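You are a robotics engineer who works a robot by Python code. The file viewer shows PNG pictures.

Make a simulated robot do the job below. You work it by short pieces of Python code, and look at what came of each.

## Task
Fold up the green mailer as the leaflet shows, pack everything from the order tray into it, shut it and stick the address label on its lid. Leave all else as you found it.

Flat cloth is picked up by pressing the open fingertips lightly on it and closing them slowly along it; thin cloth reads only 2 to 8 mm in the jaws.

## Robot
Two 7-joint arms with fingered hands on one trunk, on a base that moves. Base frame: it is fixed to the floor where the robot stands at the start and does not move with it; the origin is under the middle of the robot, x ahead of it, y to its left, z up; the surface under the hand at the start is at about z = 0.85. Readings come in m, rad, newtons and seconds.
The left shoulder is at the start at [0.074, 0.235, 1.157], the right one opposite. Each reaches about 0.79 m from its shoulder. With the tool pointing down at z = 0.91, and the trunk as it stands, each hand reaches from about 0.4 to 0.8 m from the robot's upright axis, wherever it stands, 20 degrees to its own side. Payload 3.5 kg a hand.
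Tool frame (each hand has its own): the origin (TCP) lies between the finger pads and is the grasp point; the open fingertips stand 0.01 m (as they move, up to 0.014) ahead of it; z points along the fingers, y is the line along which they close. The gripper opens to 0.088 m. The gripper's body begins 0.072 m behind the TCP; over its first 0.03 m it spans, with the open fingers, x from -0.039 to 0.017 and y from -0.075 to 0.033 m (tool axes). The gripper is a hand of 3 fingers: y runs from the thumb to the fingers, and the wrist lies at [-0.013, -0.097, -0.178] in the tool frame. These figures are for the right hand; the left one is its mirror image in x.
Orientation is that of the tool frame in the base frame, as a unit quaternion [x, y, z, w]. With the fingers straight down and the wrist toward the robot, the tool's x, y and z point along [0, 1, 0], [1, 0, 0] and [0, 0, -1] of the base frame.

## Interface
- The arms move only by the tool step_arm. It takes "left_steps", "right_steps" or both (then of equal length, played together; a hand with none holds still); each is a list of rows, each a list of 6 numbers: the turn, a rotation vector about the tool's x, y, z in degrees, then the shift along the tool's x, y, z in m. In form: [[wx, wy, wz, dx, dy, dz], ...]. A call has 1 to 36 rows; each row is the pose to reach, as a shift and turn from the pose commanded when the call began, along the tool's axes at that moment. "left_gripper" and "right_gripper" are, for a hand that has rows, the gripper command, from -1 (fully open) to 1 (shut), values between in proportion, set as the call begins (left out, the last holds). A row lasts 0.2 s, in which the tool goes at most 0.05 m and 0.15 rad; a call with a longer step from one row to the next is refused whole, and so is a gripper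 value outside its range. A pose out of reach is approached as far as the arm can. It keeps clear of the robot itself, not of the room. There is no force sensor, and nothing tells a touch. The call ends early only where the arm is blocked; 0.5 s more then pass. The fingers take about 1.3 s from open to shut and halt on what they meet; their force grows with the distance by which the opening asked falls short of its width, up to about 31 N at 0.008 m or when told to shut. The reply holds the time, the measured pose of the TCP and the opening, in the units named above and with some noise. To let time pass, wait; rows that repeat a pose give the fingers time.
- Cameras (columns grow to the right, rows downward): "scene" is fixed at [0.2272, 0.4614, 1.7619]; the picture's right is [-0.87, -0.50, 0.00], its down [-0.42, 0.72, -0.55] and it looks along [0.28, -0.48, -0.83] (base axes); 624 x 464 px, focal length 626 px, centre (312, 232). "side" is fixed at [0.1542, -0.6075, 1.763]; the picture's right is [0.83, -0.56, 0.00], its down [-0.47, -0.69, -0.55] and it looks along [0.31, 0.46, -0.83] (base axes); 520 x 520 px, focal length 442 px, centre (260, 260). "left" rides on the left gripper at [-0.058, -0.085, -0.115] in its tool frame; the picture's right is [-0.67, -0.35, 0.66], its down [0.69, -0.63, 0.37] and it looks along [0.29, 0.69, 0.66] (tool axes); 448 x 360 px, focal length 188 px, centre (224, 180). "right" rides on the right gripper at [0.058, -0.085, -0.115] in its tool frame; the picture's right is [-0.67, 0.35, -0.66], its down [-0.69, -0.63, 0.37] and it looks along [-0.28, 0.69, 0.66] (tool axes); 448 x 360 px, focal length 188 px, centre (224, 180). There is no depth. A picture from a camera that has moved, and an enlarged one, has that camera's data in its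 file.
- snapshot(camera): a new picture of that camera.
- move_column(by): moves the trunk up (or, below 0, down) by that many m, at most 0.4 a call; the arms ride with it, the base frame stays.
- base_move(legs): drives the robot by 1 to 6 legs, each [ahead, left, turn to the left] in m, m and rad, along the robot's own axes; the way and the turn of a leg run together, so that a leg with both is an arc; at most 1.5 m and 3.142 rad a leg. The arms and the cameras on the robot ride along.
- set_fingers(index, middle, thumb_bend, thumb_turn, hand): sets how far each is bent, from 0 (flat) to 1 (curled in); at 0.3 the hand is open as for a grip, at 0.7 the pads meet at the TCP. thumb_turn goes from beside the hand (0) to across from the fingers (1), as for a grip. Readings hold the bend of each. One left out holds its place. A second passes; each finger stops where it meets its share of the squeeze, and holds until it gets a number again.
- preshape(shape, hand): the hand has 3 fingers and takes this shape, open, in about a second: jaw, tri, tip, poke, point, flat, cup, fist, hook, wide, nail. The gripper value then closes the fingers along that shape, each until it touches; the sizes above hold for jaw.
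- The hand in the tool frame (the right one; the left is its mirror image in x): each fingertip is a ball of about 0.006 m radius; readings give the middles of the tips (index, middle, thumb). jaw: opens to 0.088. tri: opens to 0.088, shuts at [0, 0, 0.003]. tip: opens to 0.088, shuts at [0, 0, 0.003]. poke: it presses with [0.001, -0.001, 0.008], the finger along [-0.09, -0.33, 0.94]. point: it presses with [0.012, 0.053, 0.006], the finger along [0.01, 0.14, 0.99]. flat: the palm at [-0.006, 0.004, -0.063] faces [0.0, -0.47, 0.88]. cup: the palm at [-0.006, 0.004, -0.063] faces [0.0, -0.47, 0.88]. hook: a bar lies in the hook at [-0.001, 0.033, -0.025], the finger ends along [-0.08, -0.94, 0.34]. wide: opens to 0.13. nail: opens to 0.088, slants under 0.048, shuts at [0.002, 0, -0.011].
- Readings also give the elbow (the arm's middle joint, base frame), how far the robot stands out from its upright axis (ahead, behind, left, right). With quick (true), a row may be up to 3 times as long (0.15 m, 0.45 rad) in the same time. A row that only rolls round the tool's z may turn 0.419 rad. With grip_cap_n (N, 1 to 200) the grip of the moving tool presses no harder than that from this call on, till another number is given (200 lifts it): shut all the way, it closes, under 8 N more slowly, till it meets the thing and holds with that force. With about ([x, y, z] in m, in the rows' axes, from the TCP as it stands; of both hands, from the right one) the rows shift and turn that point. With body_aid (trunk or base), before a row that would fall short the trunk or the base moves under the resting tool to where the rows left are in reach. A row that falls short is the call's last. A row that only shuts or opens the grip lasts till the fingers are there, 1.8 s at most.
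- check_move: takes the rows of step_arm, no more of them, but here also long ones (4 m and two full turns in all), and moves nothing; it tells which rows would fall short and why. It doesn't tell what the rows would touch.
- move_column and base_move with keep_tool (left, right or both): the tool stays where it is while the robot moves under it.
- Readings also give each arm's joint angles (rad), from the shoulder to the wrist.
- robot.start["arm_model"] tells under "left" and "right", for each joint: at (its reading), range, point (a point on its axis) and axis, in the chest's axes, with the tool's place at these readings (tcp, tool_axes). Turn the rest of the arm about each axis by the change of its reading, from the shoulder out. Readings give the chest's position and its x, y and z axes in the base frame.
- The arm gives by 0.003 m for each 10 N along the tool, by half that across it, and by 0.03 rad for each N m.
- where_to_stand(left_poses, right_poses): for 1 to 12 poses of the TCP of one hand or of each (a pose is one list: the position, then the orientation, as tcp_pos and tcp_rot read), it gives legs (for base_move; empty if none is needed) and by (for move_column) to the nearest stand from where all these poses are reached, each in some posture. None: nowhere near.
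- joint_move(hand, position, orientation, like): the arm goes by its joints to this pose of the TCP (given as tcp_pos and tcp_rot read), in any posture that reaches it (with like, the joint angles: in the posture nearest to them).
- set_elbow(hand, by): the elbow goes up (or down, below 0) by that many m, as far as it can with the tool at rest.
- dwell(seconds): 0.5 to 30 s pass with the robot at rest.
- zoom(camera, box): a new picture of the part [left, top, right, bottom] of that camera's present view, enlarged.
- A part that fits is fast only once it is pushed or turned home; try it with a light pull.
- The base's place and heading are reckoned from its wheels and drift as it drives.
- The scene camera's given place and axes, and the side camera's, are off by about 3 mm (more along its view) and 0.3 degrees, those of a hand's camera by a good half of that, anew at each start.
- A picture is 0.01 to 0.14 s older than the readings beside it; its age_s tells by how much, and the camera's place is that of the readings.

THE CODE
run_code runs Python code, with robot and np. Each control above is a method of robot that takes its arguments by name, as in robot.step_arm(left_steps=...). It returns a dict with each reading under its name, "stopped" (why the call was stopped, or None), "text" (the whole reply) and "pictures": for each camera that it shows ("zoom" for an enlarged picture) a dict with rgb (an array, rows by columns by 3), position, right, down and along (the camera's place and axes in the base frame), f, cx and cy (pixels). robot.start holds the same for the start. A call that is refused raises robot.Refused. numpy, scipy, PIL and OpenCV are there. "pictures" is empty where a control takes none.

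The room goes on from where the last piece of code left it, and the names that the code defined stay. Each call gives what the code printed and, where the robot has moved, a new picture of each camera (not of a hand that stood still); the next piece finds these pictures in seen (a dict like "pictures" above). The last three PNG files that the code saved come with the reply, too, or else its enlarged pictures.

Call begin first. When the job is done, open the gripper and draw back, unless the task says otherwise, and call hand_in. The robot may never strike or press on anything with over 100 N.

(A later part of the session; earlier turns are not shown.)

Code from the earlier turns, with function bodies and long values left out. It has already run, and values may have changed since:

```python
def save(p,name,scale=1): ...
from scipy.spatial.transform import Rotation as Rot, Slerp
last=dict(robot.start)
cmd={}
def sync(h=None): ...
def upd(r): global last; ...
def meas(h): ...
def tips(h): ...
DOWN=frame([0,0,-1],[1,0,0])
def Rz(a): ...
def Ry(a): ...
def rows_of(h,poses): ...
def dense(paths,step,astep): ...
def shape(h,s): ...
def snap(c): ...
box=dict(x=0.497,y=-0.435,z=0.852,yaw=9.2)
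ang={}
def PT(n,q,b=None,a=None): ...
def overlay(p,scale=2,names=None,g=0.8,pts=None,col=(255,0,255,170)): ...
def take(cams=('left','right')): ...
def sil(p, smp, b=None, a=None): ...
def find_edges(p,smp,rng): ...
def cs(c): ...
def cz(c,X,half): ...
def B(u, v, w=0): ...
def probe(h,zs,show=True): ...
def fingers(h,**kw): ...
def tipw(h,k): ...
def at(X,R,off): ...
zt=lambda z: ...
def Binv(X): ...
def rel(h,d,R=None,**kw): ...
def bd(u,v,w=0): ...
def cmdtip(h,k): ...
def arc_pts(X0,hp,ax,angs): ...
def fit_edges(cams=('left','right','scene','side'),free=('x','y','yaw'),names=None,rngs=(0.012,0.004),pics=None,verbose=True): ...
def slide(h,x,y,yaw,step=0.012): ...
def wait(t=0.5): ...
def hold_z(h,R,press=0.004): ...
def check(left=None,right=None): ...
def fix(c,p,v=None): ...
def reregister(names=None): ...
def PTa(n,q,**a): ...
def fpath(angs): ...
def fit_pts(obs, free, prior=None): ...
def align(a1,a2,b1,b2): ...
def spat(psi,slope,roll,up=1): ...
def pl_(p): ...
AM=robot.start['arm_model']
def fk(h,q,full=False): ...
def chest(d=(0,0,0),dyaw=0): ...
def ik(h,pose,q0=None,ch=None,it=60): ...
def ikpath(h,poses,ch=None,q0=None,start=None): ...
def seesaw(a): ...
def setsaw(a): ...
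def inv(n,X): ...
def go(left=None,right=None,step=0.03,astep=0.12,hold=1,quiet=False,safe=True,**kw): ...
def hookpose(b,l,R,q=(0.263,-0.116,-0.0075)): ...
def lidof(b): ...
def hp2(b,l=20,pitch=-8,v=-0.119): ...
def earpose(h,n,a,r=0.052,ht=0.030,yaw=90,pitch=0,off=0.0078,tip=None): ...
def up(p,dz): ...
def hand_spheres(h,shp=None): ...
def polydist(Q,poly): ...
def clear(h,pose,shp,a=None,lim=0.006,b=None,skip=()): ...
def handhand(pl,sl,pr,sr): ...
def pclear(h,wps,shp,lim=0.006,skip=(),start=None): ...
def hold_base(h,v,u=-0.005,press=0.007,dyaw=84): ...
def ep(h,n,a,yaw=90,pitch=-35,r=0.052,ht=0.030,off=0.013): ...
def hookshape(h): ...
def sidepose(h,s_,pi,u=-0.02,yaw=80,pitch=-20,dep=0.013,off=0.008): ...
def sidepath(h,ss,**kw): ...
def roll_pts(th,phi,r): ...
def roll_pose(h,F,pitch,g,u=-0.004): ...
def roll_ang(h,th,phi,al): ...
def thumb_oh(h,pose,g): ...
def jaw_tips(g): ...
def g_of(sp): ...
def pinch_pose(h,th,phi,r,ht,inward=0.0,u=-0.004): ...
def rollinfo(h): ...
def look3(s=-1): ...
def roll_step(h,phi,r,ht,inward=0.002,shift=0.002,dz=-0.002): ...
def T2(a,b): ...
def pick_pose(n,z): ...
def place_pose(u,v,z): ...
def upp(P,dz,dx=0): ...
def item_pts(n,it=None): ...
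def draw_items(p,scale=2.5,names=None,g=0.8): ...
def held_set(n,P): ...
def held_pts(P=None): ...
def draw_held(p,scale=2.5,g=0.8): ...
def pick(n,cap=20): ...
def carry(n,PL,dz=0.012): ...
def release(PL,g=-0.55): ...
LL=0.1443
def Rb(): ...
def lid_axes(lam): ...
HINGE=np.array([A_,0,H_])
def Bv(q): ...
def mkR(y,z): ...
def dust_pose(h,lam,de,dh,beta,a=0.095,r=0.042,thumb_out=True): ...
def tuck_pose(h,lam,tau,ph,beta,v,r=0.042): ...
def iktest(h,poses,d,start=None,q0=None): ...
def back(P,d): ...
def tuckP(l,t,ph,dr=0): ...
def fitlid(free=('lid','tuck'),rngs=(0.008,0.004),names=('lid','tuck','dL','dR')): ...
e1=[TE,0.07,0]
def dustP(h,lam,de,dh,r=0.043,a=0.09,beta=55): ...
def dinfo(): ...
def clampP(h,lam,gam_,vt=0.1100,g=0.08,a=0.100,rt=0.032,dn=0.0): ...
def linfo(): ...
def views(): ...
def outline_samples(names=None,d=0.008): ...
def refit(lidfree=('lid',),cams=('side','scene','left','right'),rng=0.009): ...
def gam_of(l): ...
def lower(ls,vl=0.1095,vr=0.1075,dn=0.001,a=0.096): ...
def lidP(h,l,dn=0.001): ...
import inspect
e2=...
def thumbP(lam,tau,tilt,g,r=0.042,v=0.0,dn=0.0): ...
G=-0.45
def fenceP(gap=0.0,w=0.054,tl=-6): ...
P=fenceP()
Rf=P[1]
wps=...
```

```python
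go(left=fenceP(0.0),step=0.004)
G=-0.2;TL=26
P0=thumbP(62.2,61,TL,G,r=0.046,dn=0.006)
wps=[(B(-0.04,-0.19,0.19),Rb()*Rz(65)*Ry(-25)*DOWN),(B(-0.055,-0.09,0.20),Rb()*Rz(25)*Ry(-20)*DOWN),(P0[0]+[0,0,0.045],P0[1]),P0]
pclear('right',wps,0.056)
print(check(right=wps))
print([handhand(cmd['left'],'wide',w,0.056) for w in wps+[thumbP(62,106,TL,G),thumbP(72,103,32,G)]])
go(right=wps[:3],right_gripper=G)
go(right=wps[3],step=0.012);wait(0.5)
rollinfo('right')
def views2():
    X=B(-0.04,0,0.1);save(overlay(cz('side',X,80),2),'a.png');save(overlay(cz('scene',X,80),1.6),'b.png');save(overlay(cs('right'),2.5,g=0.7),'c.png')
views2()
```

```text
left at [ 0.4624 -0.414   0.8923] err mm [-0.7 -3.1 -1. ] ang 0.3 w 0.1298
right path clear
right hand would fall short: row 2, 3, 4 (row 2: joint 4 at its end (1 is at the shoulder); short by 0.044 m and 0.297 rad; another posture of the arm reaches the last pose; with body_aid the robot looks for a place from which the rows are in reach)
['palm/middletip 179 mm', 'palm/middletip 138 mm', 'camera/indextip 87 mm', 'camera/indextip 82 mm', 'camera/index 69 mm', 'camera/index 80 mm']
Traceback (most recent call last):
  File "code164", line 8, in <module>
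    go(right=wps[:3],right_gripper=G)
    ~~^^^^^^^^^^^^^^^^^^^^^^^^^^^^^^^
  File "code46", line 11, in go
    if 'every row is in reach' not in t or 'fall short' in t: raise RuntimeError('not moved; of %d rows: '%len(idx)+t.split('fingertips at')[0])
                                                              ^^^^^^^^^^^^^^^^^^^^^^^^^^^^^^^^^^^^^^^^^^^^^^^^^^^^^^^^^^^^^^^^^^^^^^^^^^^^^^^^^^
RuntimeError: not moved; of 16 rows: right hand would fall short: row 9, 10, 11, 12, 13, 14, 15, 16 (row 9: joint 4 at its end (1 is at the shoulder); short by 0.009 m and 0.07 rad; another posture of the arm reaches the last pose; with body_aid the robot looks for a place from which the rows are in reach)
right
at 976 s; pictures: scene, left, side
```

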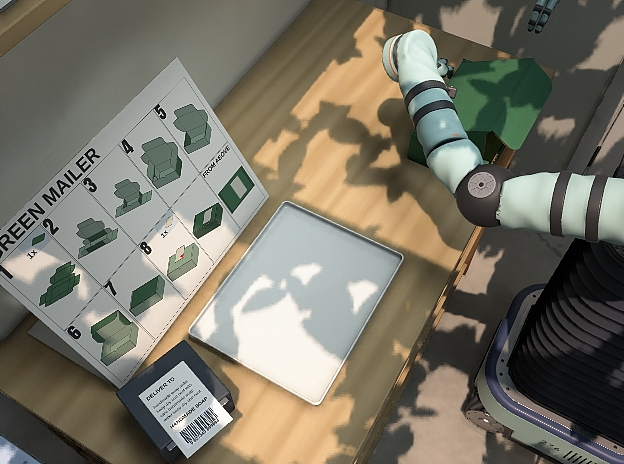

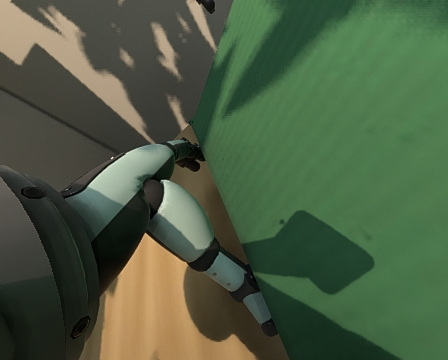

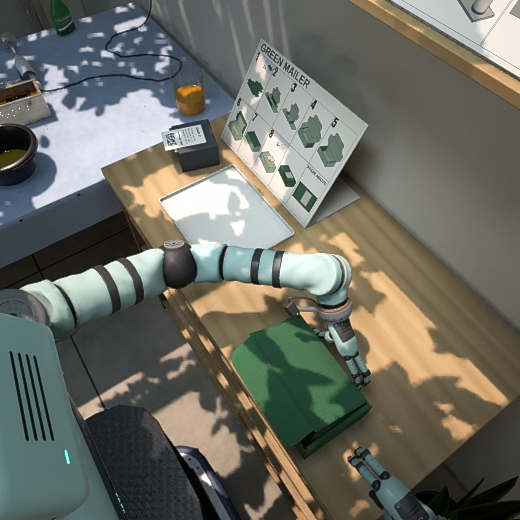

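```python
def tryp(h,wps):
    out=dense({h:wps},0.04,0.12)[h];n=len(out);idx=sorted(set(np.linspace(0,n-1,min(n,30)).round().astype(int)))
    t=robot.check_move(**{h+'_steps':rows_of(h,[out[i] for i in idx])})['text'];return str(n)+' rows: '+t.split('fingertips at')[0][:260]
wps=[(B(-0.03,-0.17,0.18),Rb()*Rz(70)*Ry(-5)*DOWN),(B(-0.04,-0.05,0.185),Rb()*Rz(25)*Ry(8)*DOWN),(P0[0]+[0.003,0,0.032],Rb()*Ry(-10)*DOWN),P0]
pclear('right',wps,0.056)
print([handhand(cmd['left'],'wide',w,0.056) for w in wps])
print(tryp('right',wps))
print(tryp('right',wps+[thumbP(62,80,TL,G),thumbP(62,106,TL,G),thumbP(72,103,32,G)]))
o=iktest('right',wps,(0,0,0),start=cmd['right'])
for q,e,p in o: print(round(e,4),np.round(q,2),np.round(p[3],2),np.round(p[5],2))
```

```text
right path clear
['palm/middletip 148 mm', 'palm/middletip 96 mm', 'camera/indextip 79 mm', 'camera/indextip 82 mm']
21 rows: right hand would fall short: row 20, 21 (row 20: joint 7 at its end (1 is at the shoulder); short by 0.007 m and 0.052 rad; another posture of the arm reaches the last pose; with body_aid the robot looks for a place from which the rows are in reach)
right 
24 rows: right hand would fall short: row 20, 21, 22, 23, 24 (row 20: joint 7 at its end (1 is at the shoulder); short by 0.007 m and 0.052 rad; another posture of the arm reaches the last pose; with body_aid the robot looks for a place from which the rows are in reach
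0.0 [ 0.97  1.36 -0.57  2.12  2.17 -1.26  0.07] [ 0.14 -0.9   1.14] [ 0.32 -0.69  1.2 ]
0.0 [ 1.63  0.98 -1.12  2.19  1.83 -1.72  1.69] [ 0.25 -0.78  1.2 ] [ 0.28 -0.5   1.23]
0.0 [ 1.95  0.68 -1.48  2.33  1.72 -2.08  2.8 ] [ 0.28 -0.68  1.26] [ 0.19 -0.42  1.18]
0.0229 [ 1.36  0.54 -1.28  2.4   1.5  -2.83  2.97] [ 0.28 -0.69  1.08] [ 0.16 -0.43  1.11]
at 976 s; pictures: scene, side
```

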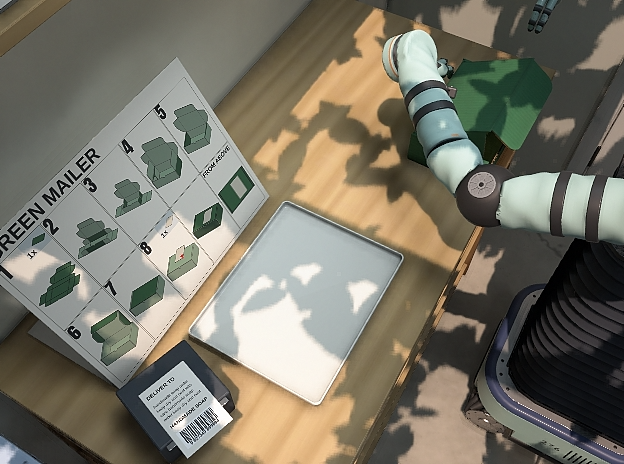

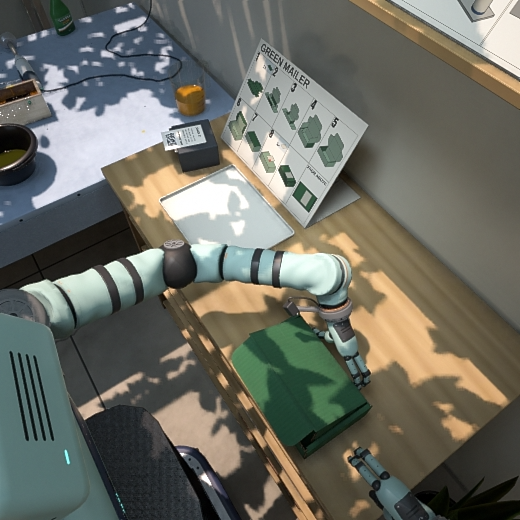

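```python
def thumbP(lam,tau,tilt,g,r=0.042,v=0.0,dn=0.0,yaw=0):
    ea,en=lid_axes(lam);er,nr=lid_axes(lam+tau);half,z=jaw_tips(g)
    T=HINGE+LL*ea+r*er+(0.0075+dn)*nr+np.array([0,v,0]);t=np.radians(tilt)
    R=mkR([np.cos(t),0,np.sin(t)],[np.sin(t),0,-np.cos(t)])
    R=R*Rot.from_euler('z',-yaw,degrees=True)
    return (Bv(T)-R.apply([0,-half,z]),R)
print(np.round(last['right_joint angles'],2),last['right_elbow'])
for yaw,tl in ((0,20),(15,22),(25,24),(35,26)):
    P0=thumbP(62.2,61,tl,G,r=0.046,dn=0.006,yaw=yaw)
    wps=[(B(-0.03,-0.17,0.18),Rb()*Rz(70)*Ry(-15)*DOWN),(P0[0]+[0.003,-0.01,0.03],P0[1]),P0,thumbP(62,80,tl,G,yaw=yaw),thumbP(62,106,tl,G,yaw=yaw),thumbP(71,103,tl+6,G,yaw=yaw)]
    print('yaw',yaw,'y axis',np.round(P0[1].apply([0,1,0]),2),tryp('right',wps))
    o=iktest('right',wps,(0,0,0),start=cmd['right'])
    for q,e,p in o[2:]: print('   ',round(e,4),np.round(q,2),np.round(p[3],2),np.round(p[5],2))
    print('   ',clear('right',wps[-2],0.053,{'lid':62,'tuck':106},lim=0.012),'|',clear('right',wps[-1],0.053,{'lid':71,'tuck':103},lim=0.012),handhand(cmd['left'],'wide',wps[-2],0.053))
```

```text
[ 0.48  1.1  -0.22  1.8   2.72 -1.44 -0.78] [0.0928, -0.8926, 1.023]
yaw 0 y axis [ 0.94 -0.01  0.34] 20 rows: right hand would fall short: row 11, 12, 13, 14, 15, 16, 17, 18 (row 11: joint 4 at its end (1 is at the shoulder); short by 0.013 m and 0.105 rad; another posture of the arm reaches the last pose; with body_aid the robot looks for a place from which the rows 
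    0.0 [ 0.42 -0.27 -0.72  2.34  0.09 -2.33  1.19] [ 0.06 -0.53  0.87] [ 0.16 -0.42  1.12]
    0.0001 [ 0.43 -0.22 -0.7   2.3   0.11 -2.26  1.21] [ 0.07 -0.54  0.87] [ 0.17 -0.42  1.11]
    0.0001 [ 0.45 -0.18 -0.67  2.25  0.12 -2.19  1.21] [ 0.08 -0.56  0.87] [ 0.19 -0.42  1.1 ]
    0.0 [ 0.41 -0.03 -0.8   2.27  0.01 -2.06  1.31] [ 0.07 -0.6   0.86] [ 0.17 -0.42  1.06]
    index-lid:4 indextip-lid:-2 middle-lid:11 middletip-lid:-2 thumb-tuck:4 thumbtip-tuck:-0 | thumb-front:9 thumbtip-front:5 index-lid:2 indextip-lid:-4 middle-lid:9 middletip-lid:-4 thumb-tuck:4 thumbtip-tuck:-0 camera/index 67 mm
yaw 15 y axis [0.9  0.25 0.36] 18 rows: right hand would fall short: row 10, 11, 12, 13, 14, 15, 16 (row 10: joint 4 at its end (1 is at the shoulder); short by 0.007 m and 0.035 rad; another posture of the arm reaches the last pose; with body_aid the robot looks for a place from which the rows are 
    0.0 [ 0.44 -0.2  -0.7   2.39  0.25 -2.26  0.99] [ 0.07 -0.55  0.87] [ 0.16 -0.44  1.12]
    0.0001 [ 0.45 -0.15 -0.68  2.34  0.26 -2.18  1.  ] [ 0.08 -0.57  0.87] [ 0.17 -0.44  1.11]
    0.0001 [ 0.46 -0.1  -0.66  2.3   0.27 -2.1   1.  ] [ 0.09 -0.58  0.87] [ 0.19 -0.44  1.09]
    0.0 [ 0.43  0.05 -0.79  2.31  0.12 -1.94  1.08] [ 0.08 -0.62  0.86] [ 0.17 -0.44  1.06]
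    index-lid:3 indextip-lid:-3 middletip-lid:-0 thumb-tuck:4 thumbtip-tuck:-0 | thumb-front:9 thumbtip-front:5 index-lid:1 indextip-lid:-5 middle-lid:10 middletip-lid:-3 thumb-tuck:4 thumbtip-tuck:-0 camera/index 58 mm
yaw 25 y axis [0.83 0.41 0.37] 16 rows: right hand would fall short: row 9, 10, 11, 12, 13 (row 9: joint 4 at its end (1 is at the shoulder); short by 0.005 m and 0.017 rad; another posture of the arm reaches the last pose; with body_aid the robot looks for a place from which the rows are in reach)

    0.0 [ 0.43 -0.18 -0.68  2.41  0.33 -2.19  0.82] [ 0.07 -0.56  0.87] [ 0.16 -0.45  1.12]
    0.0001 [ 0.44 -0.11 -0.67  2.37  0.33 -2.1   0.83] [ 0.08 -0.57  0.87] [ 0.17 -0.45  1.1 ]
    0.0001 [ 0.46 -0.07 -0.64  2.32  0.33 -2.02  0.83] [ 0.09 -0.59  0.87] [ 0.19 -0.45  1.09]
    0.0 [ 0.42  0.08 -0.78  2.33  0.17 -1.83  0.89] [ 0.08 -0.63  0.86] [ 0.17 -0.45  1.06]
    index-lid:0 indextip-lid:-5 middle-lid:11 middletip-lid:-1 thumb-tuck:4 thumbtip-tuck:-0 | thumb-front:9 thumbtip-front:5 index-lid:-2 indextip-lid:-7 middle-lid:9 middletip-lid:-3 thumb-tuck:4 thumbtip-tuck:-0 camera/middle 52 mm
yaw 35 y axis [0.74 0.56 0.36] 15 rows: right hand would fall short: row 9, 10, 11, 12 (row 9: joint 4 at its end (1 is at the shoulder); short by 0.016 m and 0.052 rad; another posture of the arm reaches the last pose; with body_aid the robot looks for a place from which the rows are in reach)
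righ
    0.0 [ 0.43 -0.15 -0.66  2.43  0.42 -2.15  0.66] [ 0.07 -0.56  0.87] [ 0.16 -0.45  1.12]
    0.0001 [ 0.44 -0.09 -0.65  2.39  0.42 -2.05  0.65] [ 0.08 -0.58  0.86] [ 0.17 -0.45  1.1 ]
    0.0001 [ 0.45 -0.04 -0.62  2.34  0.42 -1.97  0.65] [ 0.09 -0.6   0.86] [ 0.19 -0.45  1.09]
    0.0 [ 0.41  0.1  -0.76  2.35  0.23 -1.75  0.68] [ 0.08 -0.64  0.86] [ 0.17 -0.45  1.06]
    index-lid:-4 indextip-lid:-6 middle-lid:9 middletip-lid:-3 thumb-tuck:4 thumbtip-tuck:-0 index-tuck:9 | thumb-front:9 thumbtip-front:5 index-lid:-6 indextip-lid:-4 middle-lid:7 middletip-lid:-5 thumb-tuck:4 thumbtip-tuck:0 index-tuck:9 camera/middle 48 mm
at 976 s; pictures: scene, side
```

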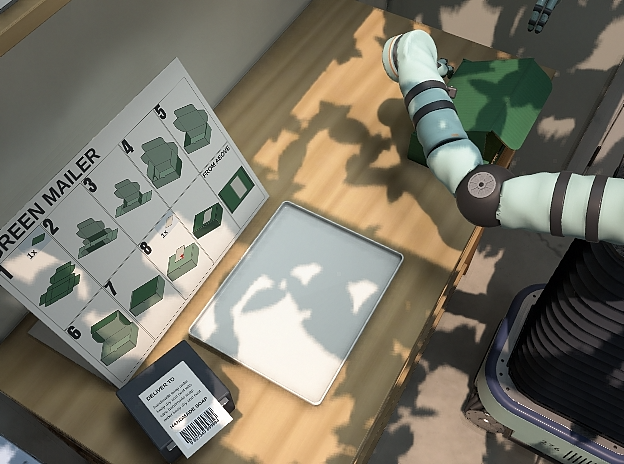

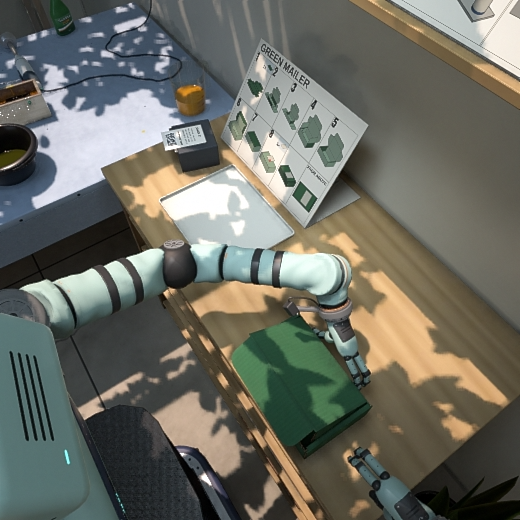

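```python
print(last['chest position'],[k for k in last if 'col' in k or 'trunk' in k],[last[k] for k in last if 'col' in k or 'trunk' in k])
go(left=fenceP(0.012),step=0.012)
r=upd(robot.move_column(by=0.10,keep_tool='both'));print(r['text'][:300]);wait(0.5)
print(last['chest position'])
for h in ('left','right'): print(h,np.round((meas(h)[0]-cmd[h][0])*1000,1),np.round(last[h+'_joint angles'],2),last[h+'_elbow'])
sync()
for yaw,tl in ((0,24),(15,25),(25,27)):
    P0=thumbP(62.2,61,tl,G,r=0.046,dn=0.006,yaw=yaw)
    wps=[(B(-0.03,-0.17,0.18),Rb()*Rz(70)*Ry(-15)*DOWN),(P0[0]+[0.003,-0.01,0.03],P0[1]),P0,thumbP(62,80,tl,G,yaw=yaw),thumbP(62,106,tl,G,yaw=yaw),thumbP(71,103,tl+6,G,yaw=yaw)]
    print('yaw',yaw,tryp('right',wps))
print(tryp('left',[fenceP(0)]))
```

```text
[-0.0637, -0.3982, 1.1486] ['trunk travel left (down, up)'] [[-0.226, 0.228]]
left at [ 0.4758 -0.4125  0.8947] err mm [ 0.7 -1.5  1.4] ang 0.2 w 0.1298
time: 978.3
left_tcp_pos: [0.4765, -0.4127, 0.8929]
left_tcp_rot: [0.999, 0.011, -0.052, 0.001]
left_grip_width: 0.1298
left_shape: wide
left_bend: [0.13, 0.15, 0.0, 1.0]
left_fingertips: [[-0.0056, 0.07, -0.0122], [0.0085, 0.0709, -0.0109], [-0.0006, -0.0714, -0.0124]]
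left_joint angles: [1.241, 0.
[-0.0887, -0.3987, 1.2372]
left [ 1.2 -2.  -0. ] [ 1.24  0.12 -0.82  0.45  2.01 -1.43 -0.81] [0.2426, -0.2069, 1.1399]
right [ 0.7 -2.2 -1.5] [ 0.43  0.92 -0.35  1.56  2.64 -1.52 -0.96] [0.0792, -0.8581, 1.0734]
yaw 0 20 rows: every row is in reach
right 
yaw 15 18 rows: every row is in reach
right 
yaw 25 17 rows: every row is in reach
right 
1 rows: every row is in reach
left
at 979 s; pictures: scene, left, side
```

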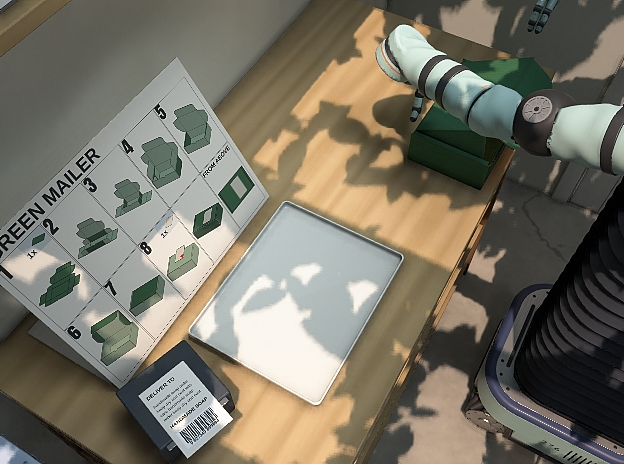

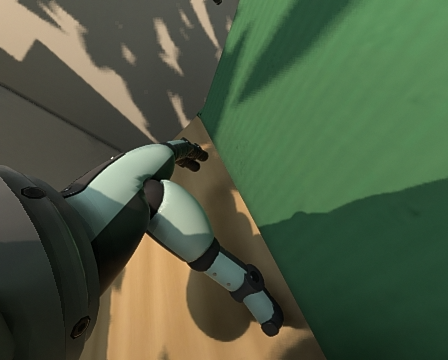

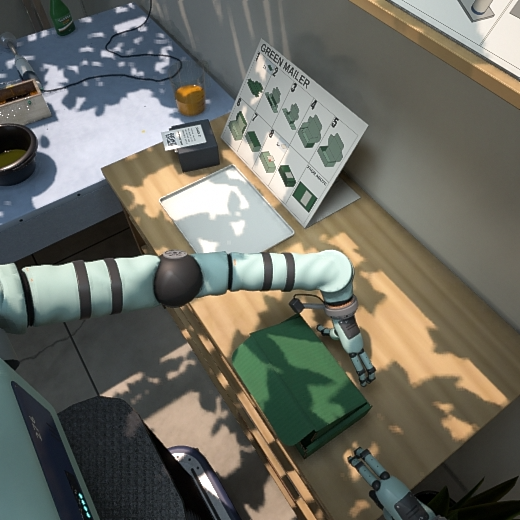

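```python
go(left=fenceP(0.0),step=0.006)
YW=10;TL=26
P0=thumbP(62.2,61,TL,G,r=0.046,dn=0.006,yaw=YW)
wps=[(B(-0.03,-0.17,0.18),Rb()*Rz(70)*Ry(-15)*DOWN),(P0[0]+[0.003,-0.01,0.035],P0[1]),P0]
pclear('right',wps,0.056)
go(right=wps[:2],right_gripper=G)
go(right=wps[2],step=0.012);wait(0.5)
rollinfo('right');rollinfo('left');print(np.round(last['right_joint angles'],2),last['right_elbow'])
def views2():
    X=B(-0.04,0,0.1);save(overlay(cz('side',X,80),2),'a.png');save(overlay(cz('scene',X,80),1.6),'b.png');save(overlay(cs('right'),2.5,g=0.7),'c.png')
views2()
```

```text
left at [ 0.4623 -0.4118  0.8943] err mm [-0.8 -0.9  1. ] ang 0.1 w 0.1297
right path clear
right at [ 0.3114 -0.4113  1.0272] err mm [-0.5  1.6  1.7] ang 0.3 w 0.0521
right at [ 0.3051 -0.4019  0.9904] err mm [-3.8  1.  -0.1] ang 0.4 w 0.0521
right tips (u,v,w) mm [[-47.0, 17.4, 150.0], [-43.8, 3.8, 151.4], [-104.0, 0.9, 123.0]] tool [[32.1, 2.8], [33.1, 2.9], [-32.9, 2.1]]
left tips (u,v,w) mm [[80.5, -70.9, 54.9], [94.4, -71.3, 52.2], [80.5, 70.6, 54.2]] tool [[70.0, -12.2], [70.9, -10.9], [-71.4, -12.4]]
[ 0.49  0.26 -1.    2.25  0.24 -2.04  1.56] [0.0985, -0.6767, 0.9745]
at 985 s; pictures: scene, right, left, side, a.png, b.png, c.png
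```

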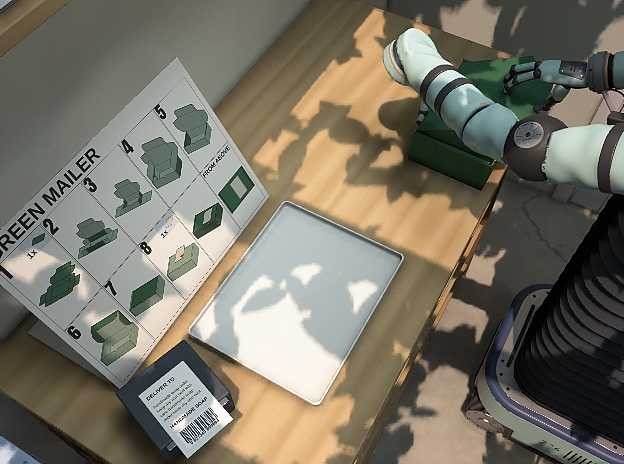

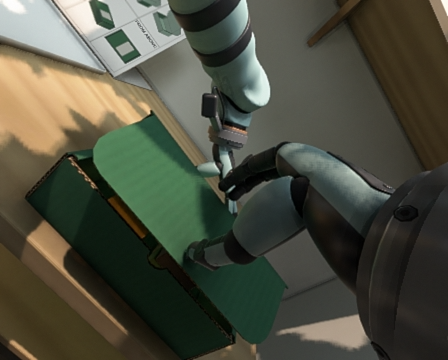

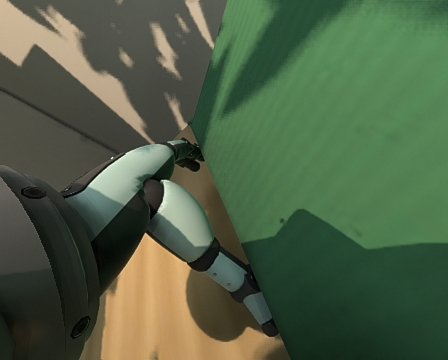

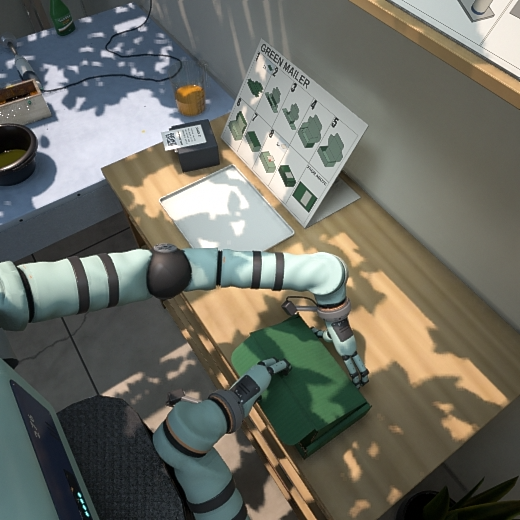

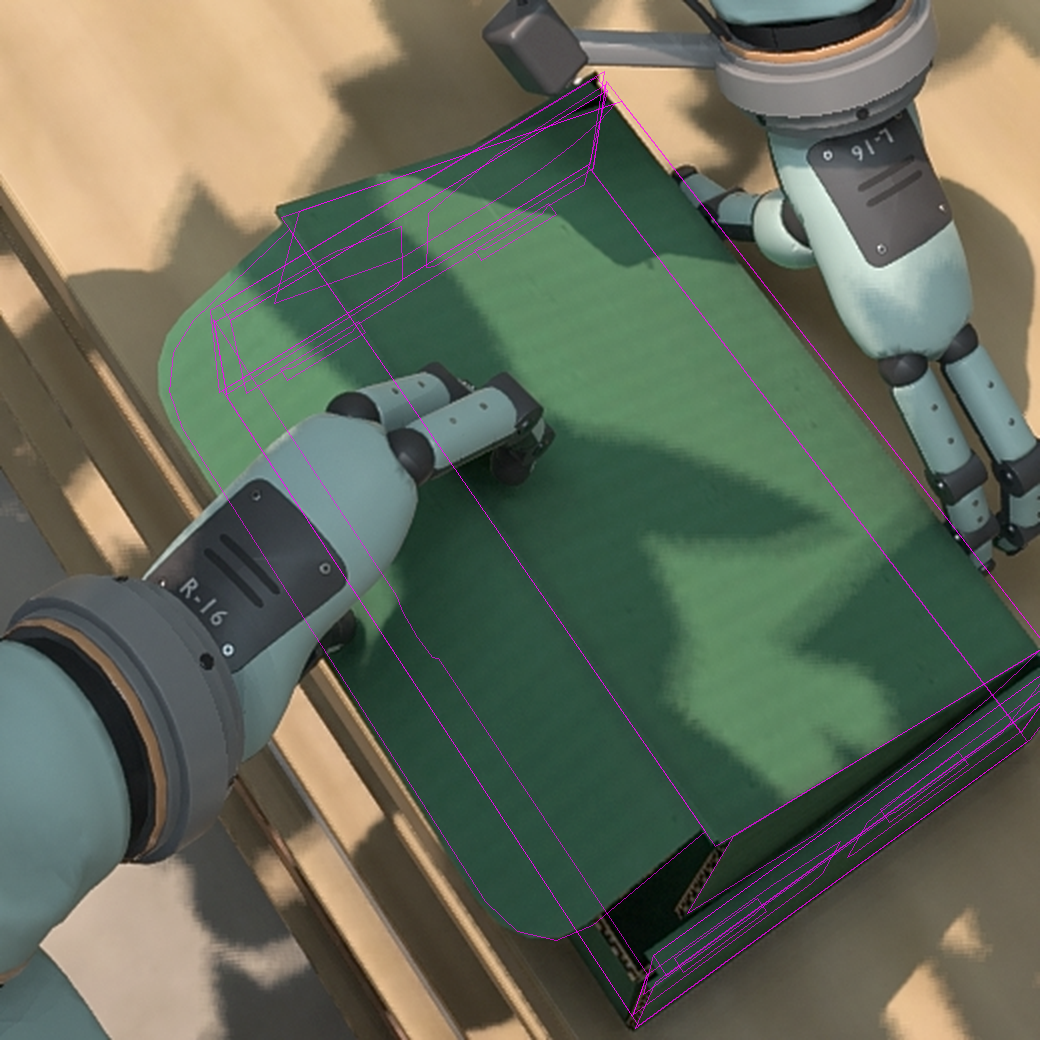

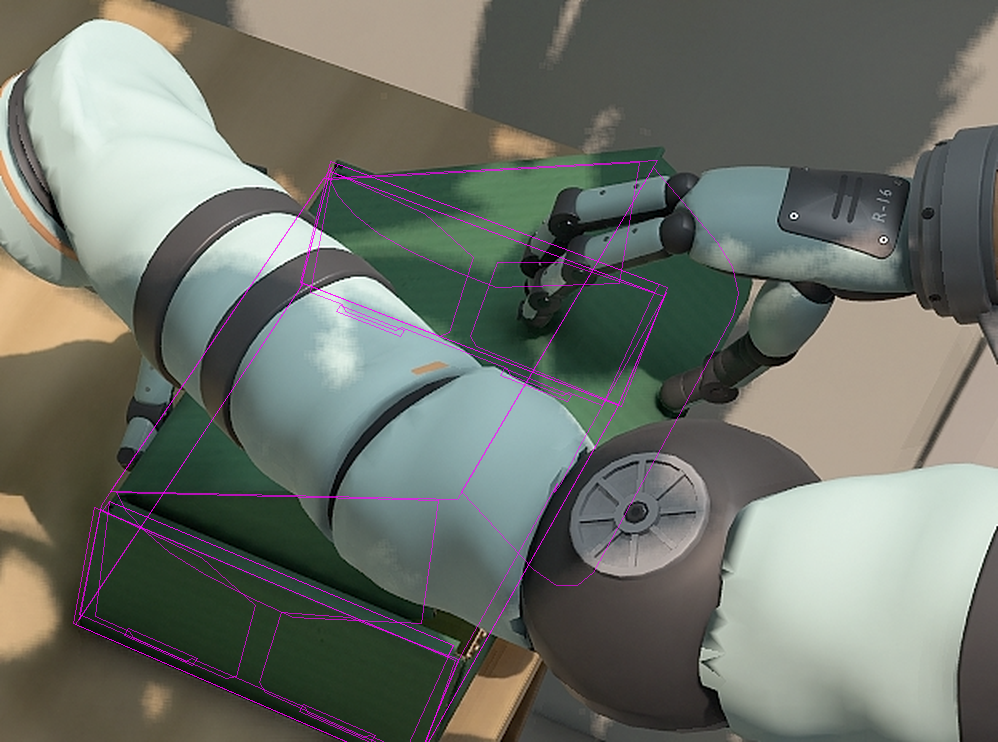

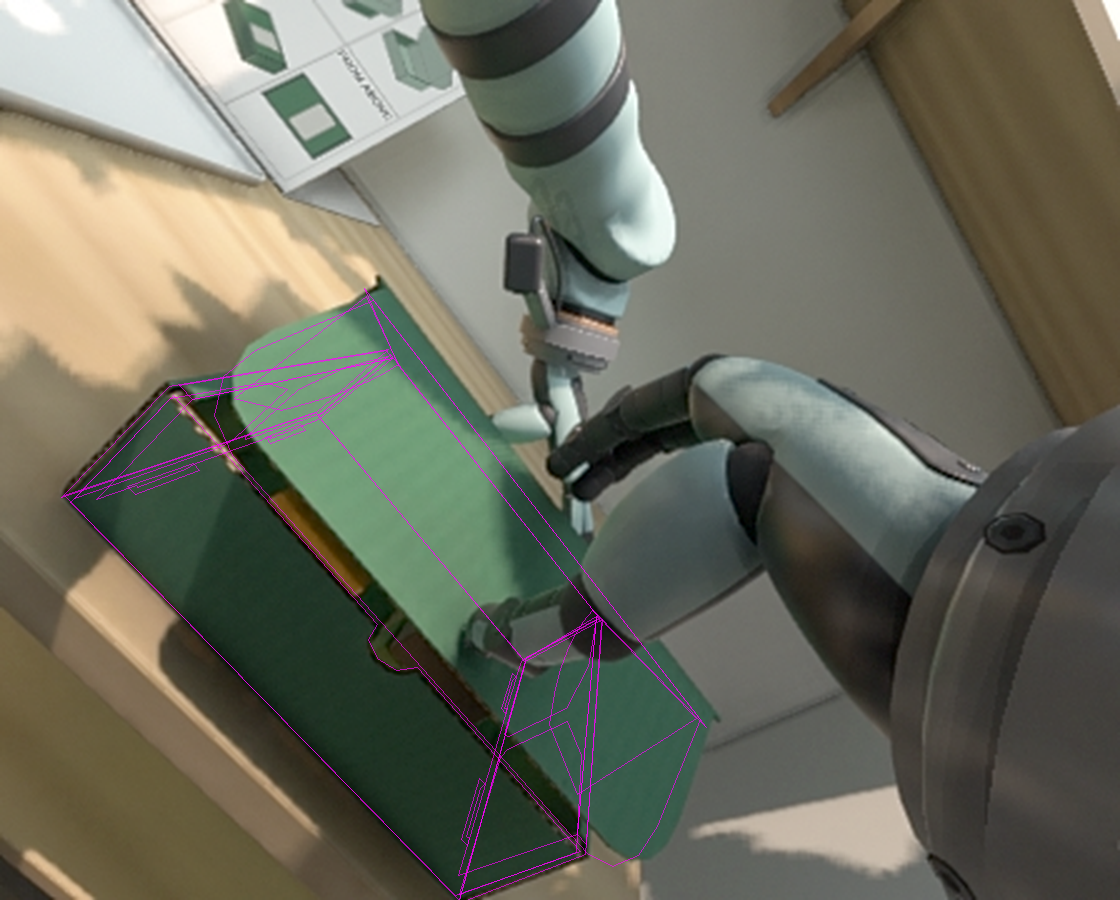

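```python
pics=refit(lidfree=(),cams=('side','scene','right'),rng=0.006)
ps=cz('side',B(-0.06,-0.085,0.1),38);pr=cz('right',B(-0.07,0.06,0.1),110)
save(overlay(ps,2,names=['lid','tuck','front','dR','pR'],g=0.6),'a.png');save(overlay(pr,2,names=['lid','tuck','front'],g=0.6),'b.png')
print(ps['rgb'].shape,pr['rgb'].shape)
```

```text
{'x': 0.3813, 'y': -0.4095, 'z': 0.8515, 'yaw': -0.4924, 'pitch': 0.0} {'front': 88.5, 'back': 90.3, 'lid': 62.2, 'feR': 90, 'beR': 90, 'feL': 90, 'beL': 90, 'sL': 90, 'pL': 90, 'iL': 90, 'sR': 90, 'pR': 90, 'iR': 90, 'tuck': 61.8, 'dL': 88, 'dR': 88} med 0.59 [10, 16, 18]
(520, 520, 3) (360, 448, 3)
at 985 s; pictures: a.png, b.png
```

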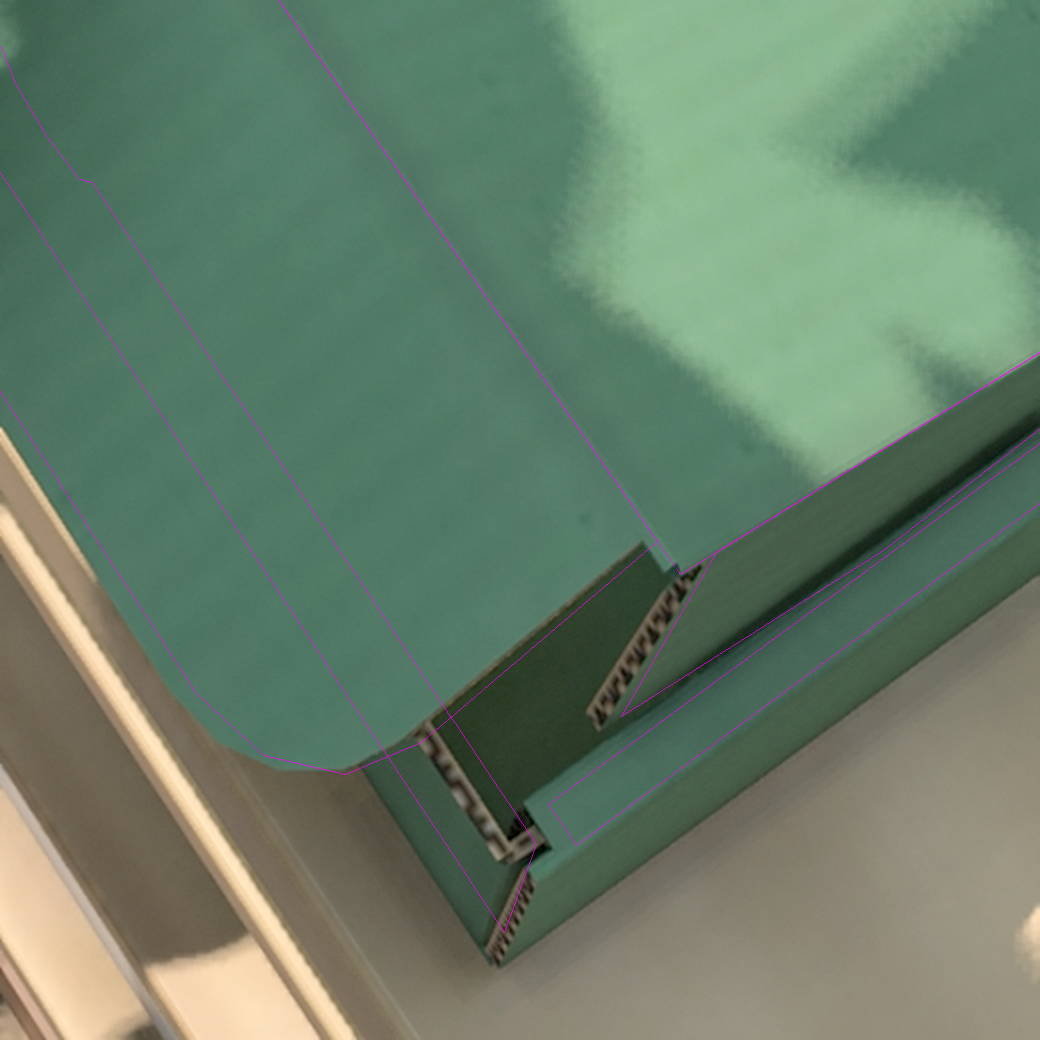

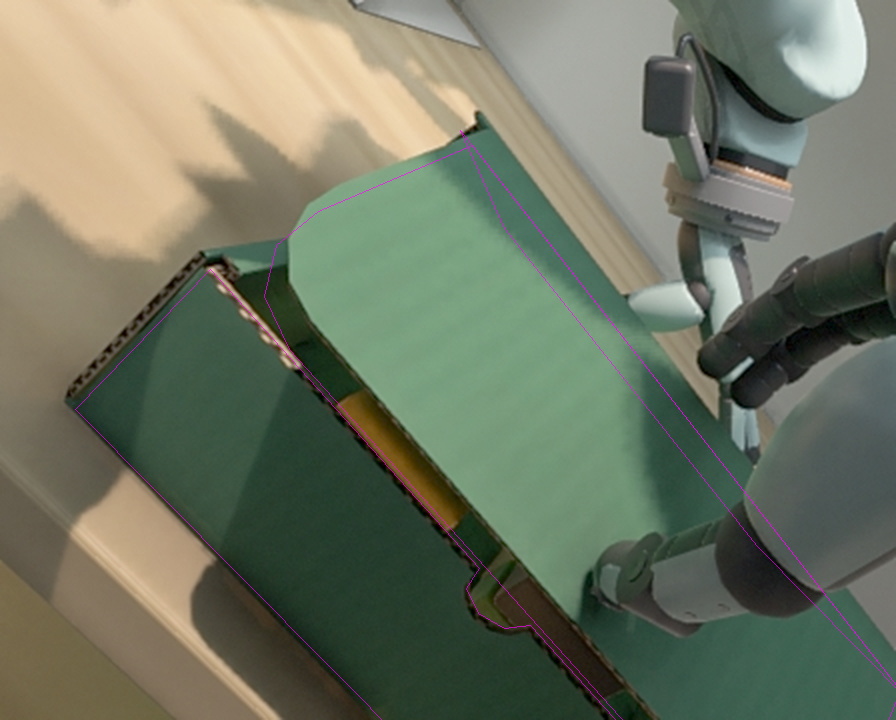

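```python
F1,F2=[-0.1426,-0.1],[-0.1426,0.1]
def O(p,u,v,*a): return (p,u/2,v/2)+a
obs=[O(ps,508,858,'front',[-0.1426,-0.1123]),O(ps,420,735,'front',F1,F2),O(ps,497,955,'base',[-0.0738,-0.1153]),O(ps,648,548,'tuck',[0.2869,-0.0994]),O(ps,597,720,'dR',[0.2591,-0.1631]),O(ps,104,581,'tuck',e1,e2),
     O(pr,212,270,'front',[-0.1426,0.1123]),O(pr,400,480,'front',F1,F2),O(pr,600,705,'front',F1,F2),O(pr,72,400,'base',[-0.0738,0.1153]),O(pr,310,330,'tuck',e1,e2),O(pr,600,655,'tuck',e1,e2),O(pr,478,122,'lid',[0.2869,0.1039])]
fit_pts(obs,('x','y','yaw','front','lid','tuck'))
save(overlay(ps,2,names=['lid','tuck','front','dR','pR'],g=0.6),'a.png');save(overlay(pr,2,names=['lid','tuck','front'],g=0.6),'b.png')
rollinfo('right');rollinfo('left');print('thumb in tuck',np.round(inv('tuck',tips('right')[2])*1000,1))
```

```text
{'x': 0.3802, 'y': -0.4106, 'z': 0.8515, 'yaw': -1.7662, 'pitch': 0.0} {'front': 88.1, 'back': 90.3, 'lid': 60.7, 'feR': 90, 'beR': 90, 'feL': 90, 'beL': 90, 'sL': 90, 'pL': 90, 'iL': 90, 'sR': 90, 'pR': 90, 'iR': 90, 'tuck': 58.6, 'dL': 88, 'dR': 88} res mm [ 0.1  0.   1.  -0.3  1.3  0.2 -0.7  0.7  0.5 -0.1  0.  -0.7 -0.4 -1.3
  0.1 -0.6 -0.9  0.7 -0.7  0. ]
right tips (u,v,w) mm [[-46.6, 17.5, 150.0], [-43.2, 4.0, 151.4], [-103.3, 0.1, 123.0]] tool [[32.1, 2.8], [33.1, 2.9], [-32.9, 2.1]]
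left tips (u,v,w) mm [[82.3, -68.7, 54.9], [96.2, -68.9, 52.2], [80.1, 72.8, 54.2]] tool [[70.0, -12.2], [70.9, -10.9], [-71.4, -12.4]]
thumb in tuck [338.4   0.1 -11.4]
at 985 s; pictures: a.png, b.png
```

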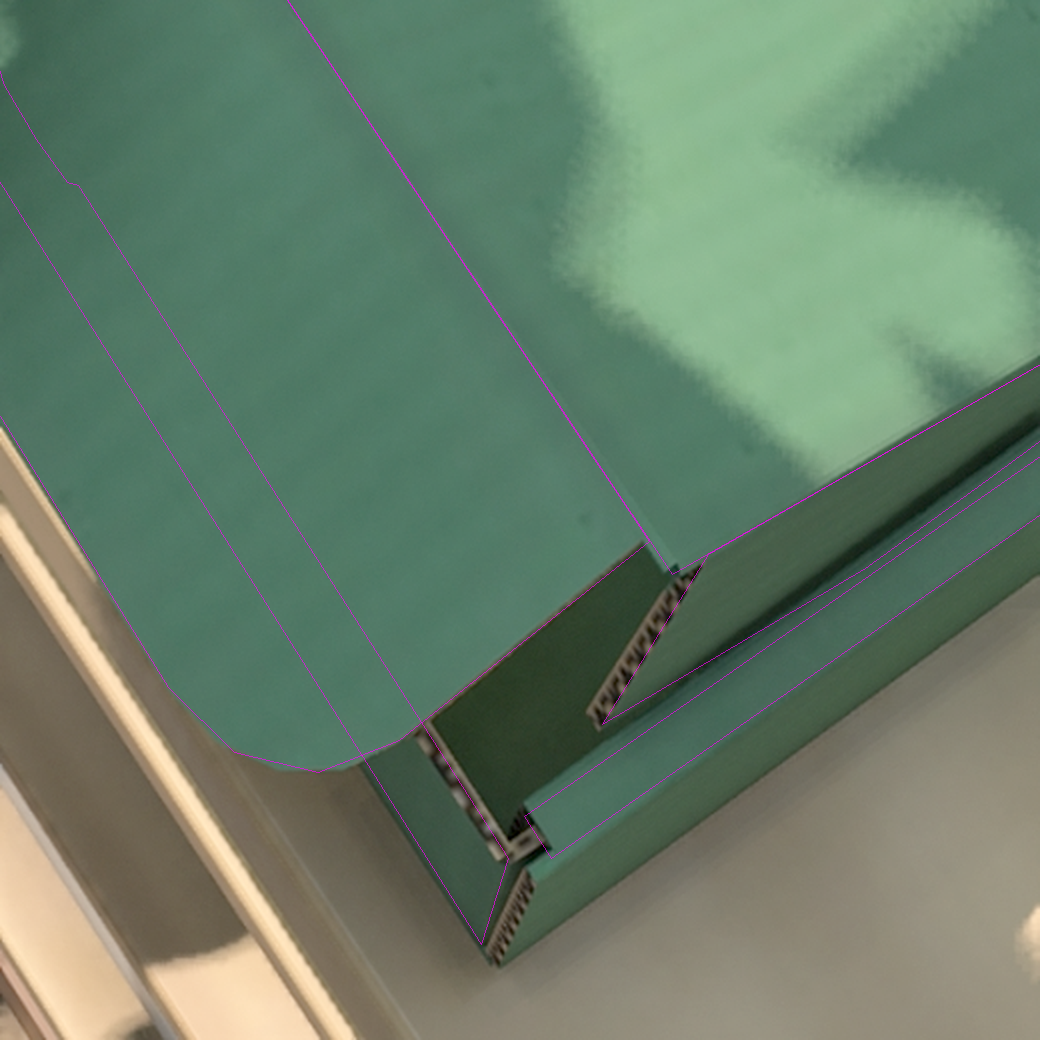

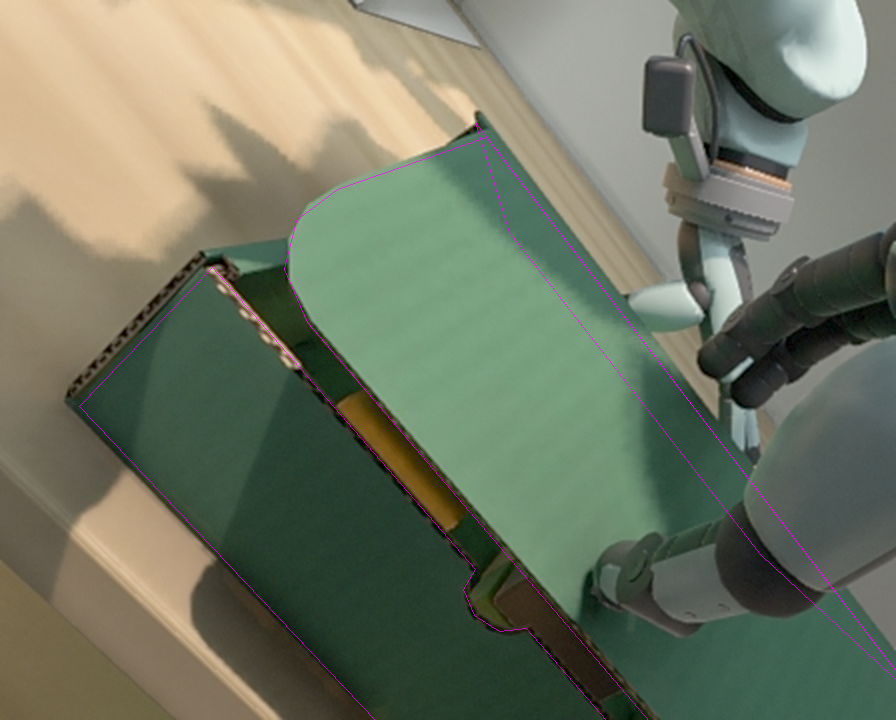

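```python
box.update(x=0.3800,yaw=-1.1)
def rr(tau): return 0.0445-0.006*np.radians(tau-58.6)
def TP(lam,tau,tilt=None,**k): return thumbP(lam,tau,TL if tilt is None else tilt,G,r=k.pop('r',rr(tau)),yaw=YW,**k)
wps=[TP(60.5,58,dn=0.003)]+[TP(60.5,t) for t in np.arange(60,91,3)]
go(right=wps,step=0.006);wait(0.5)
def look3():
    global ps,pr
    rollinfo('right');rollinfo('left');print('err',np.round((meas('right')[0]-cmd['right'][0])*1000,1),'thumb in tuck',np.round(inv('tuck',tips('right')[2])*1000,1))
    ps=cz('side',B(-0.06,-0.085,0.1),38);pr=cz('right',B(-0.07,0.04,0.09),110)
    save(overlay(ps,2,names=['lid','tuck','front','dR','pR'],g=0.6),'a.png');save(overlay(pr,2,names=['lid','tuck','front'],g=0.6),'b.png')
ang.update(tuck=84);look3()
```

```text
right at [ 0.3263 -0.4025  0.9777] err mm [-2.8  1.4  1.8] ang 0.3 w 0.0524
right tips (u,v,w) mm [[-25.1, 17.8, 137.1], [-21.9, 4.2, 138.6], [-81.9, 0.7, 110.8]] tool [[32.1, 2.8], [33.1, 2.9], [-32.6, 1.5]]
left tips (u,v,w) mm [[81.6, -69.8, 55.1], [95.5, -70.1, 52.3], [80.7, 71.7, 54.6]] tool [[70.0, -12.2], [70.9, -10.9], [-71.4, -12.4]]
err [-2.8  1.3  1.8] thumb in tuck [326.3   0.7  -7.9]
at 989 s; pictures: scene, right, side, a.png, b.png
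```

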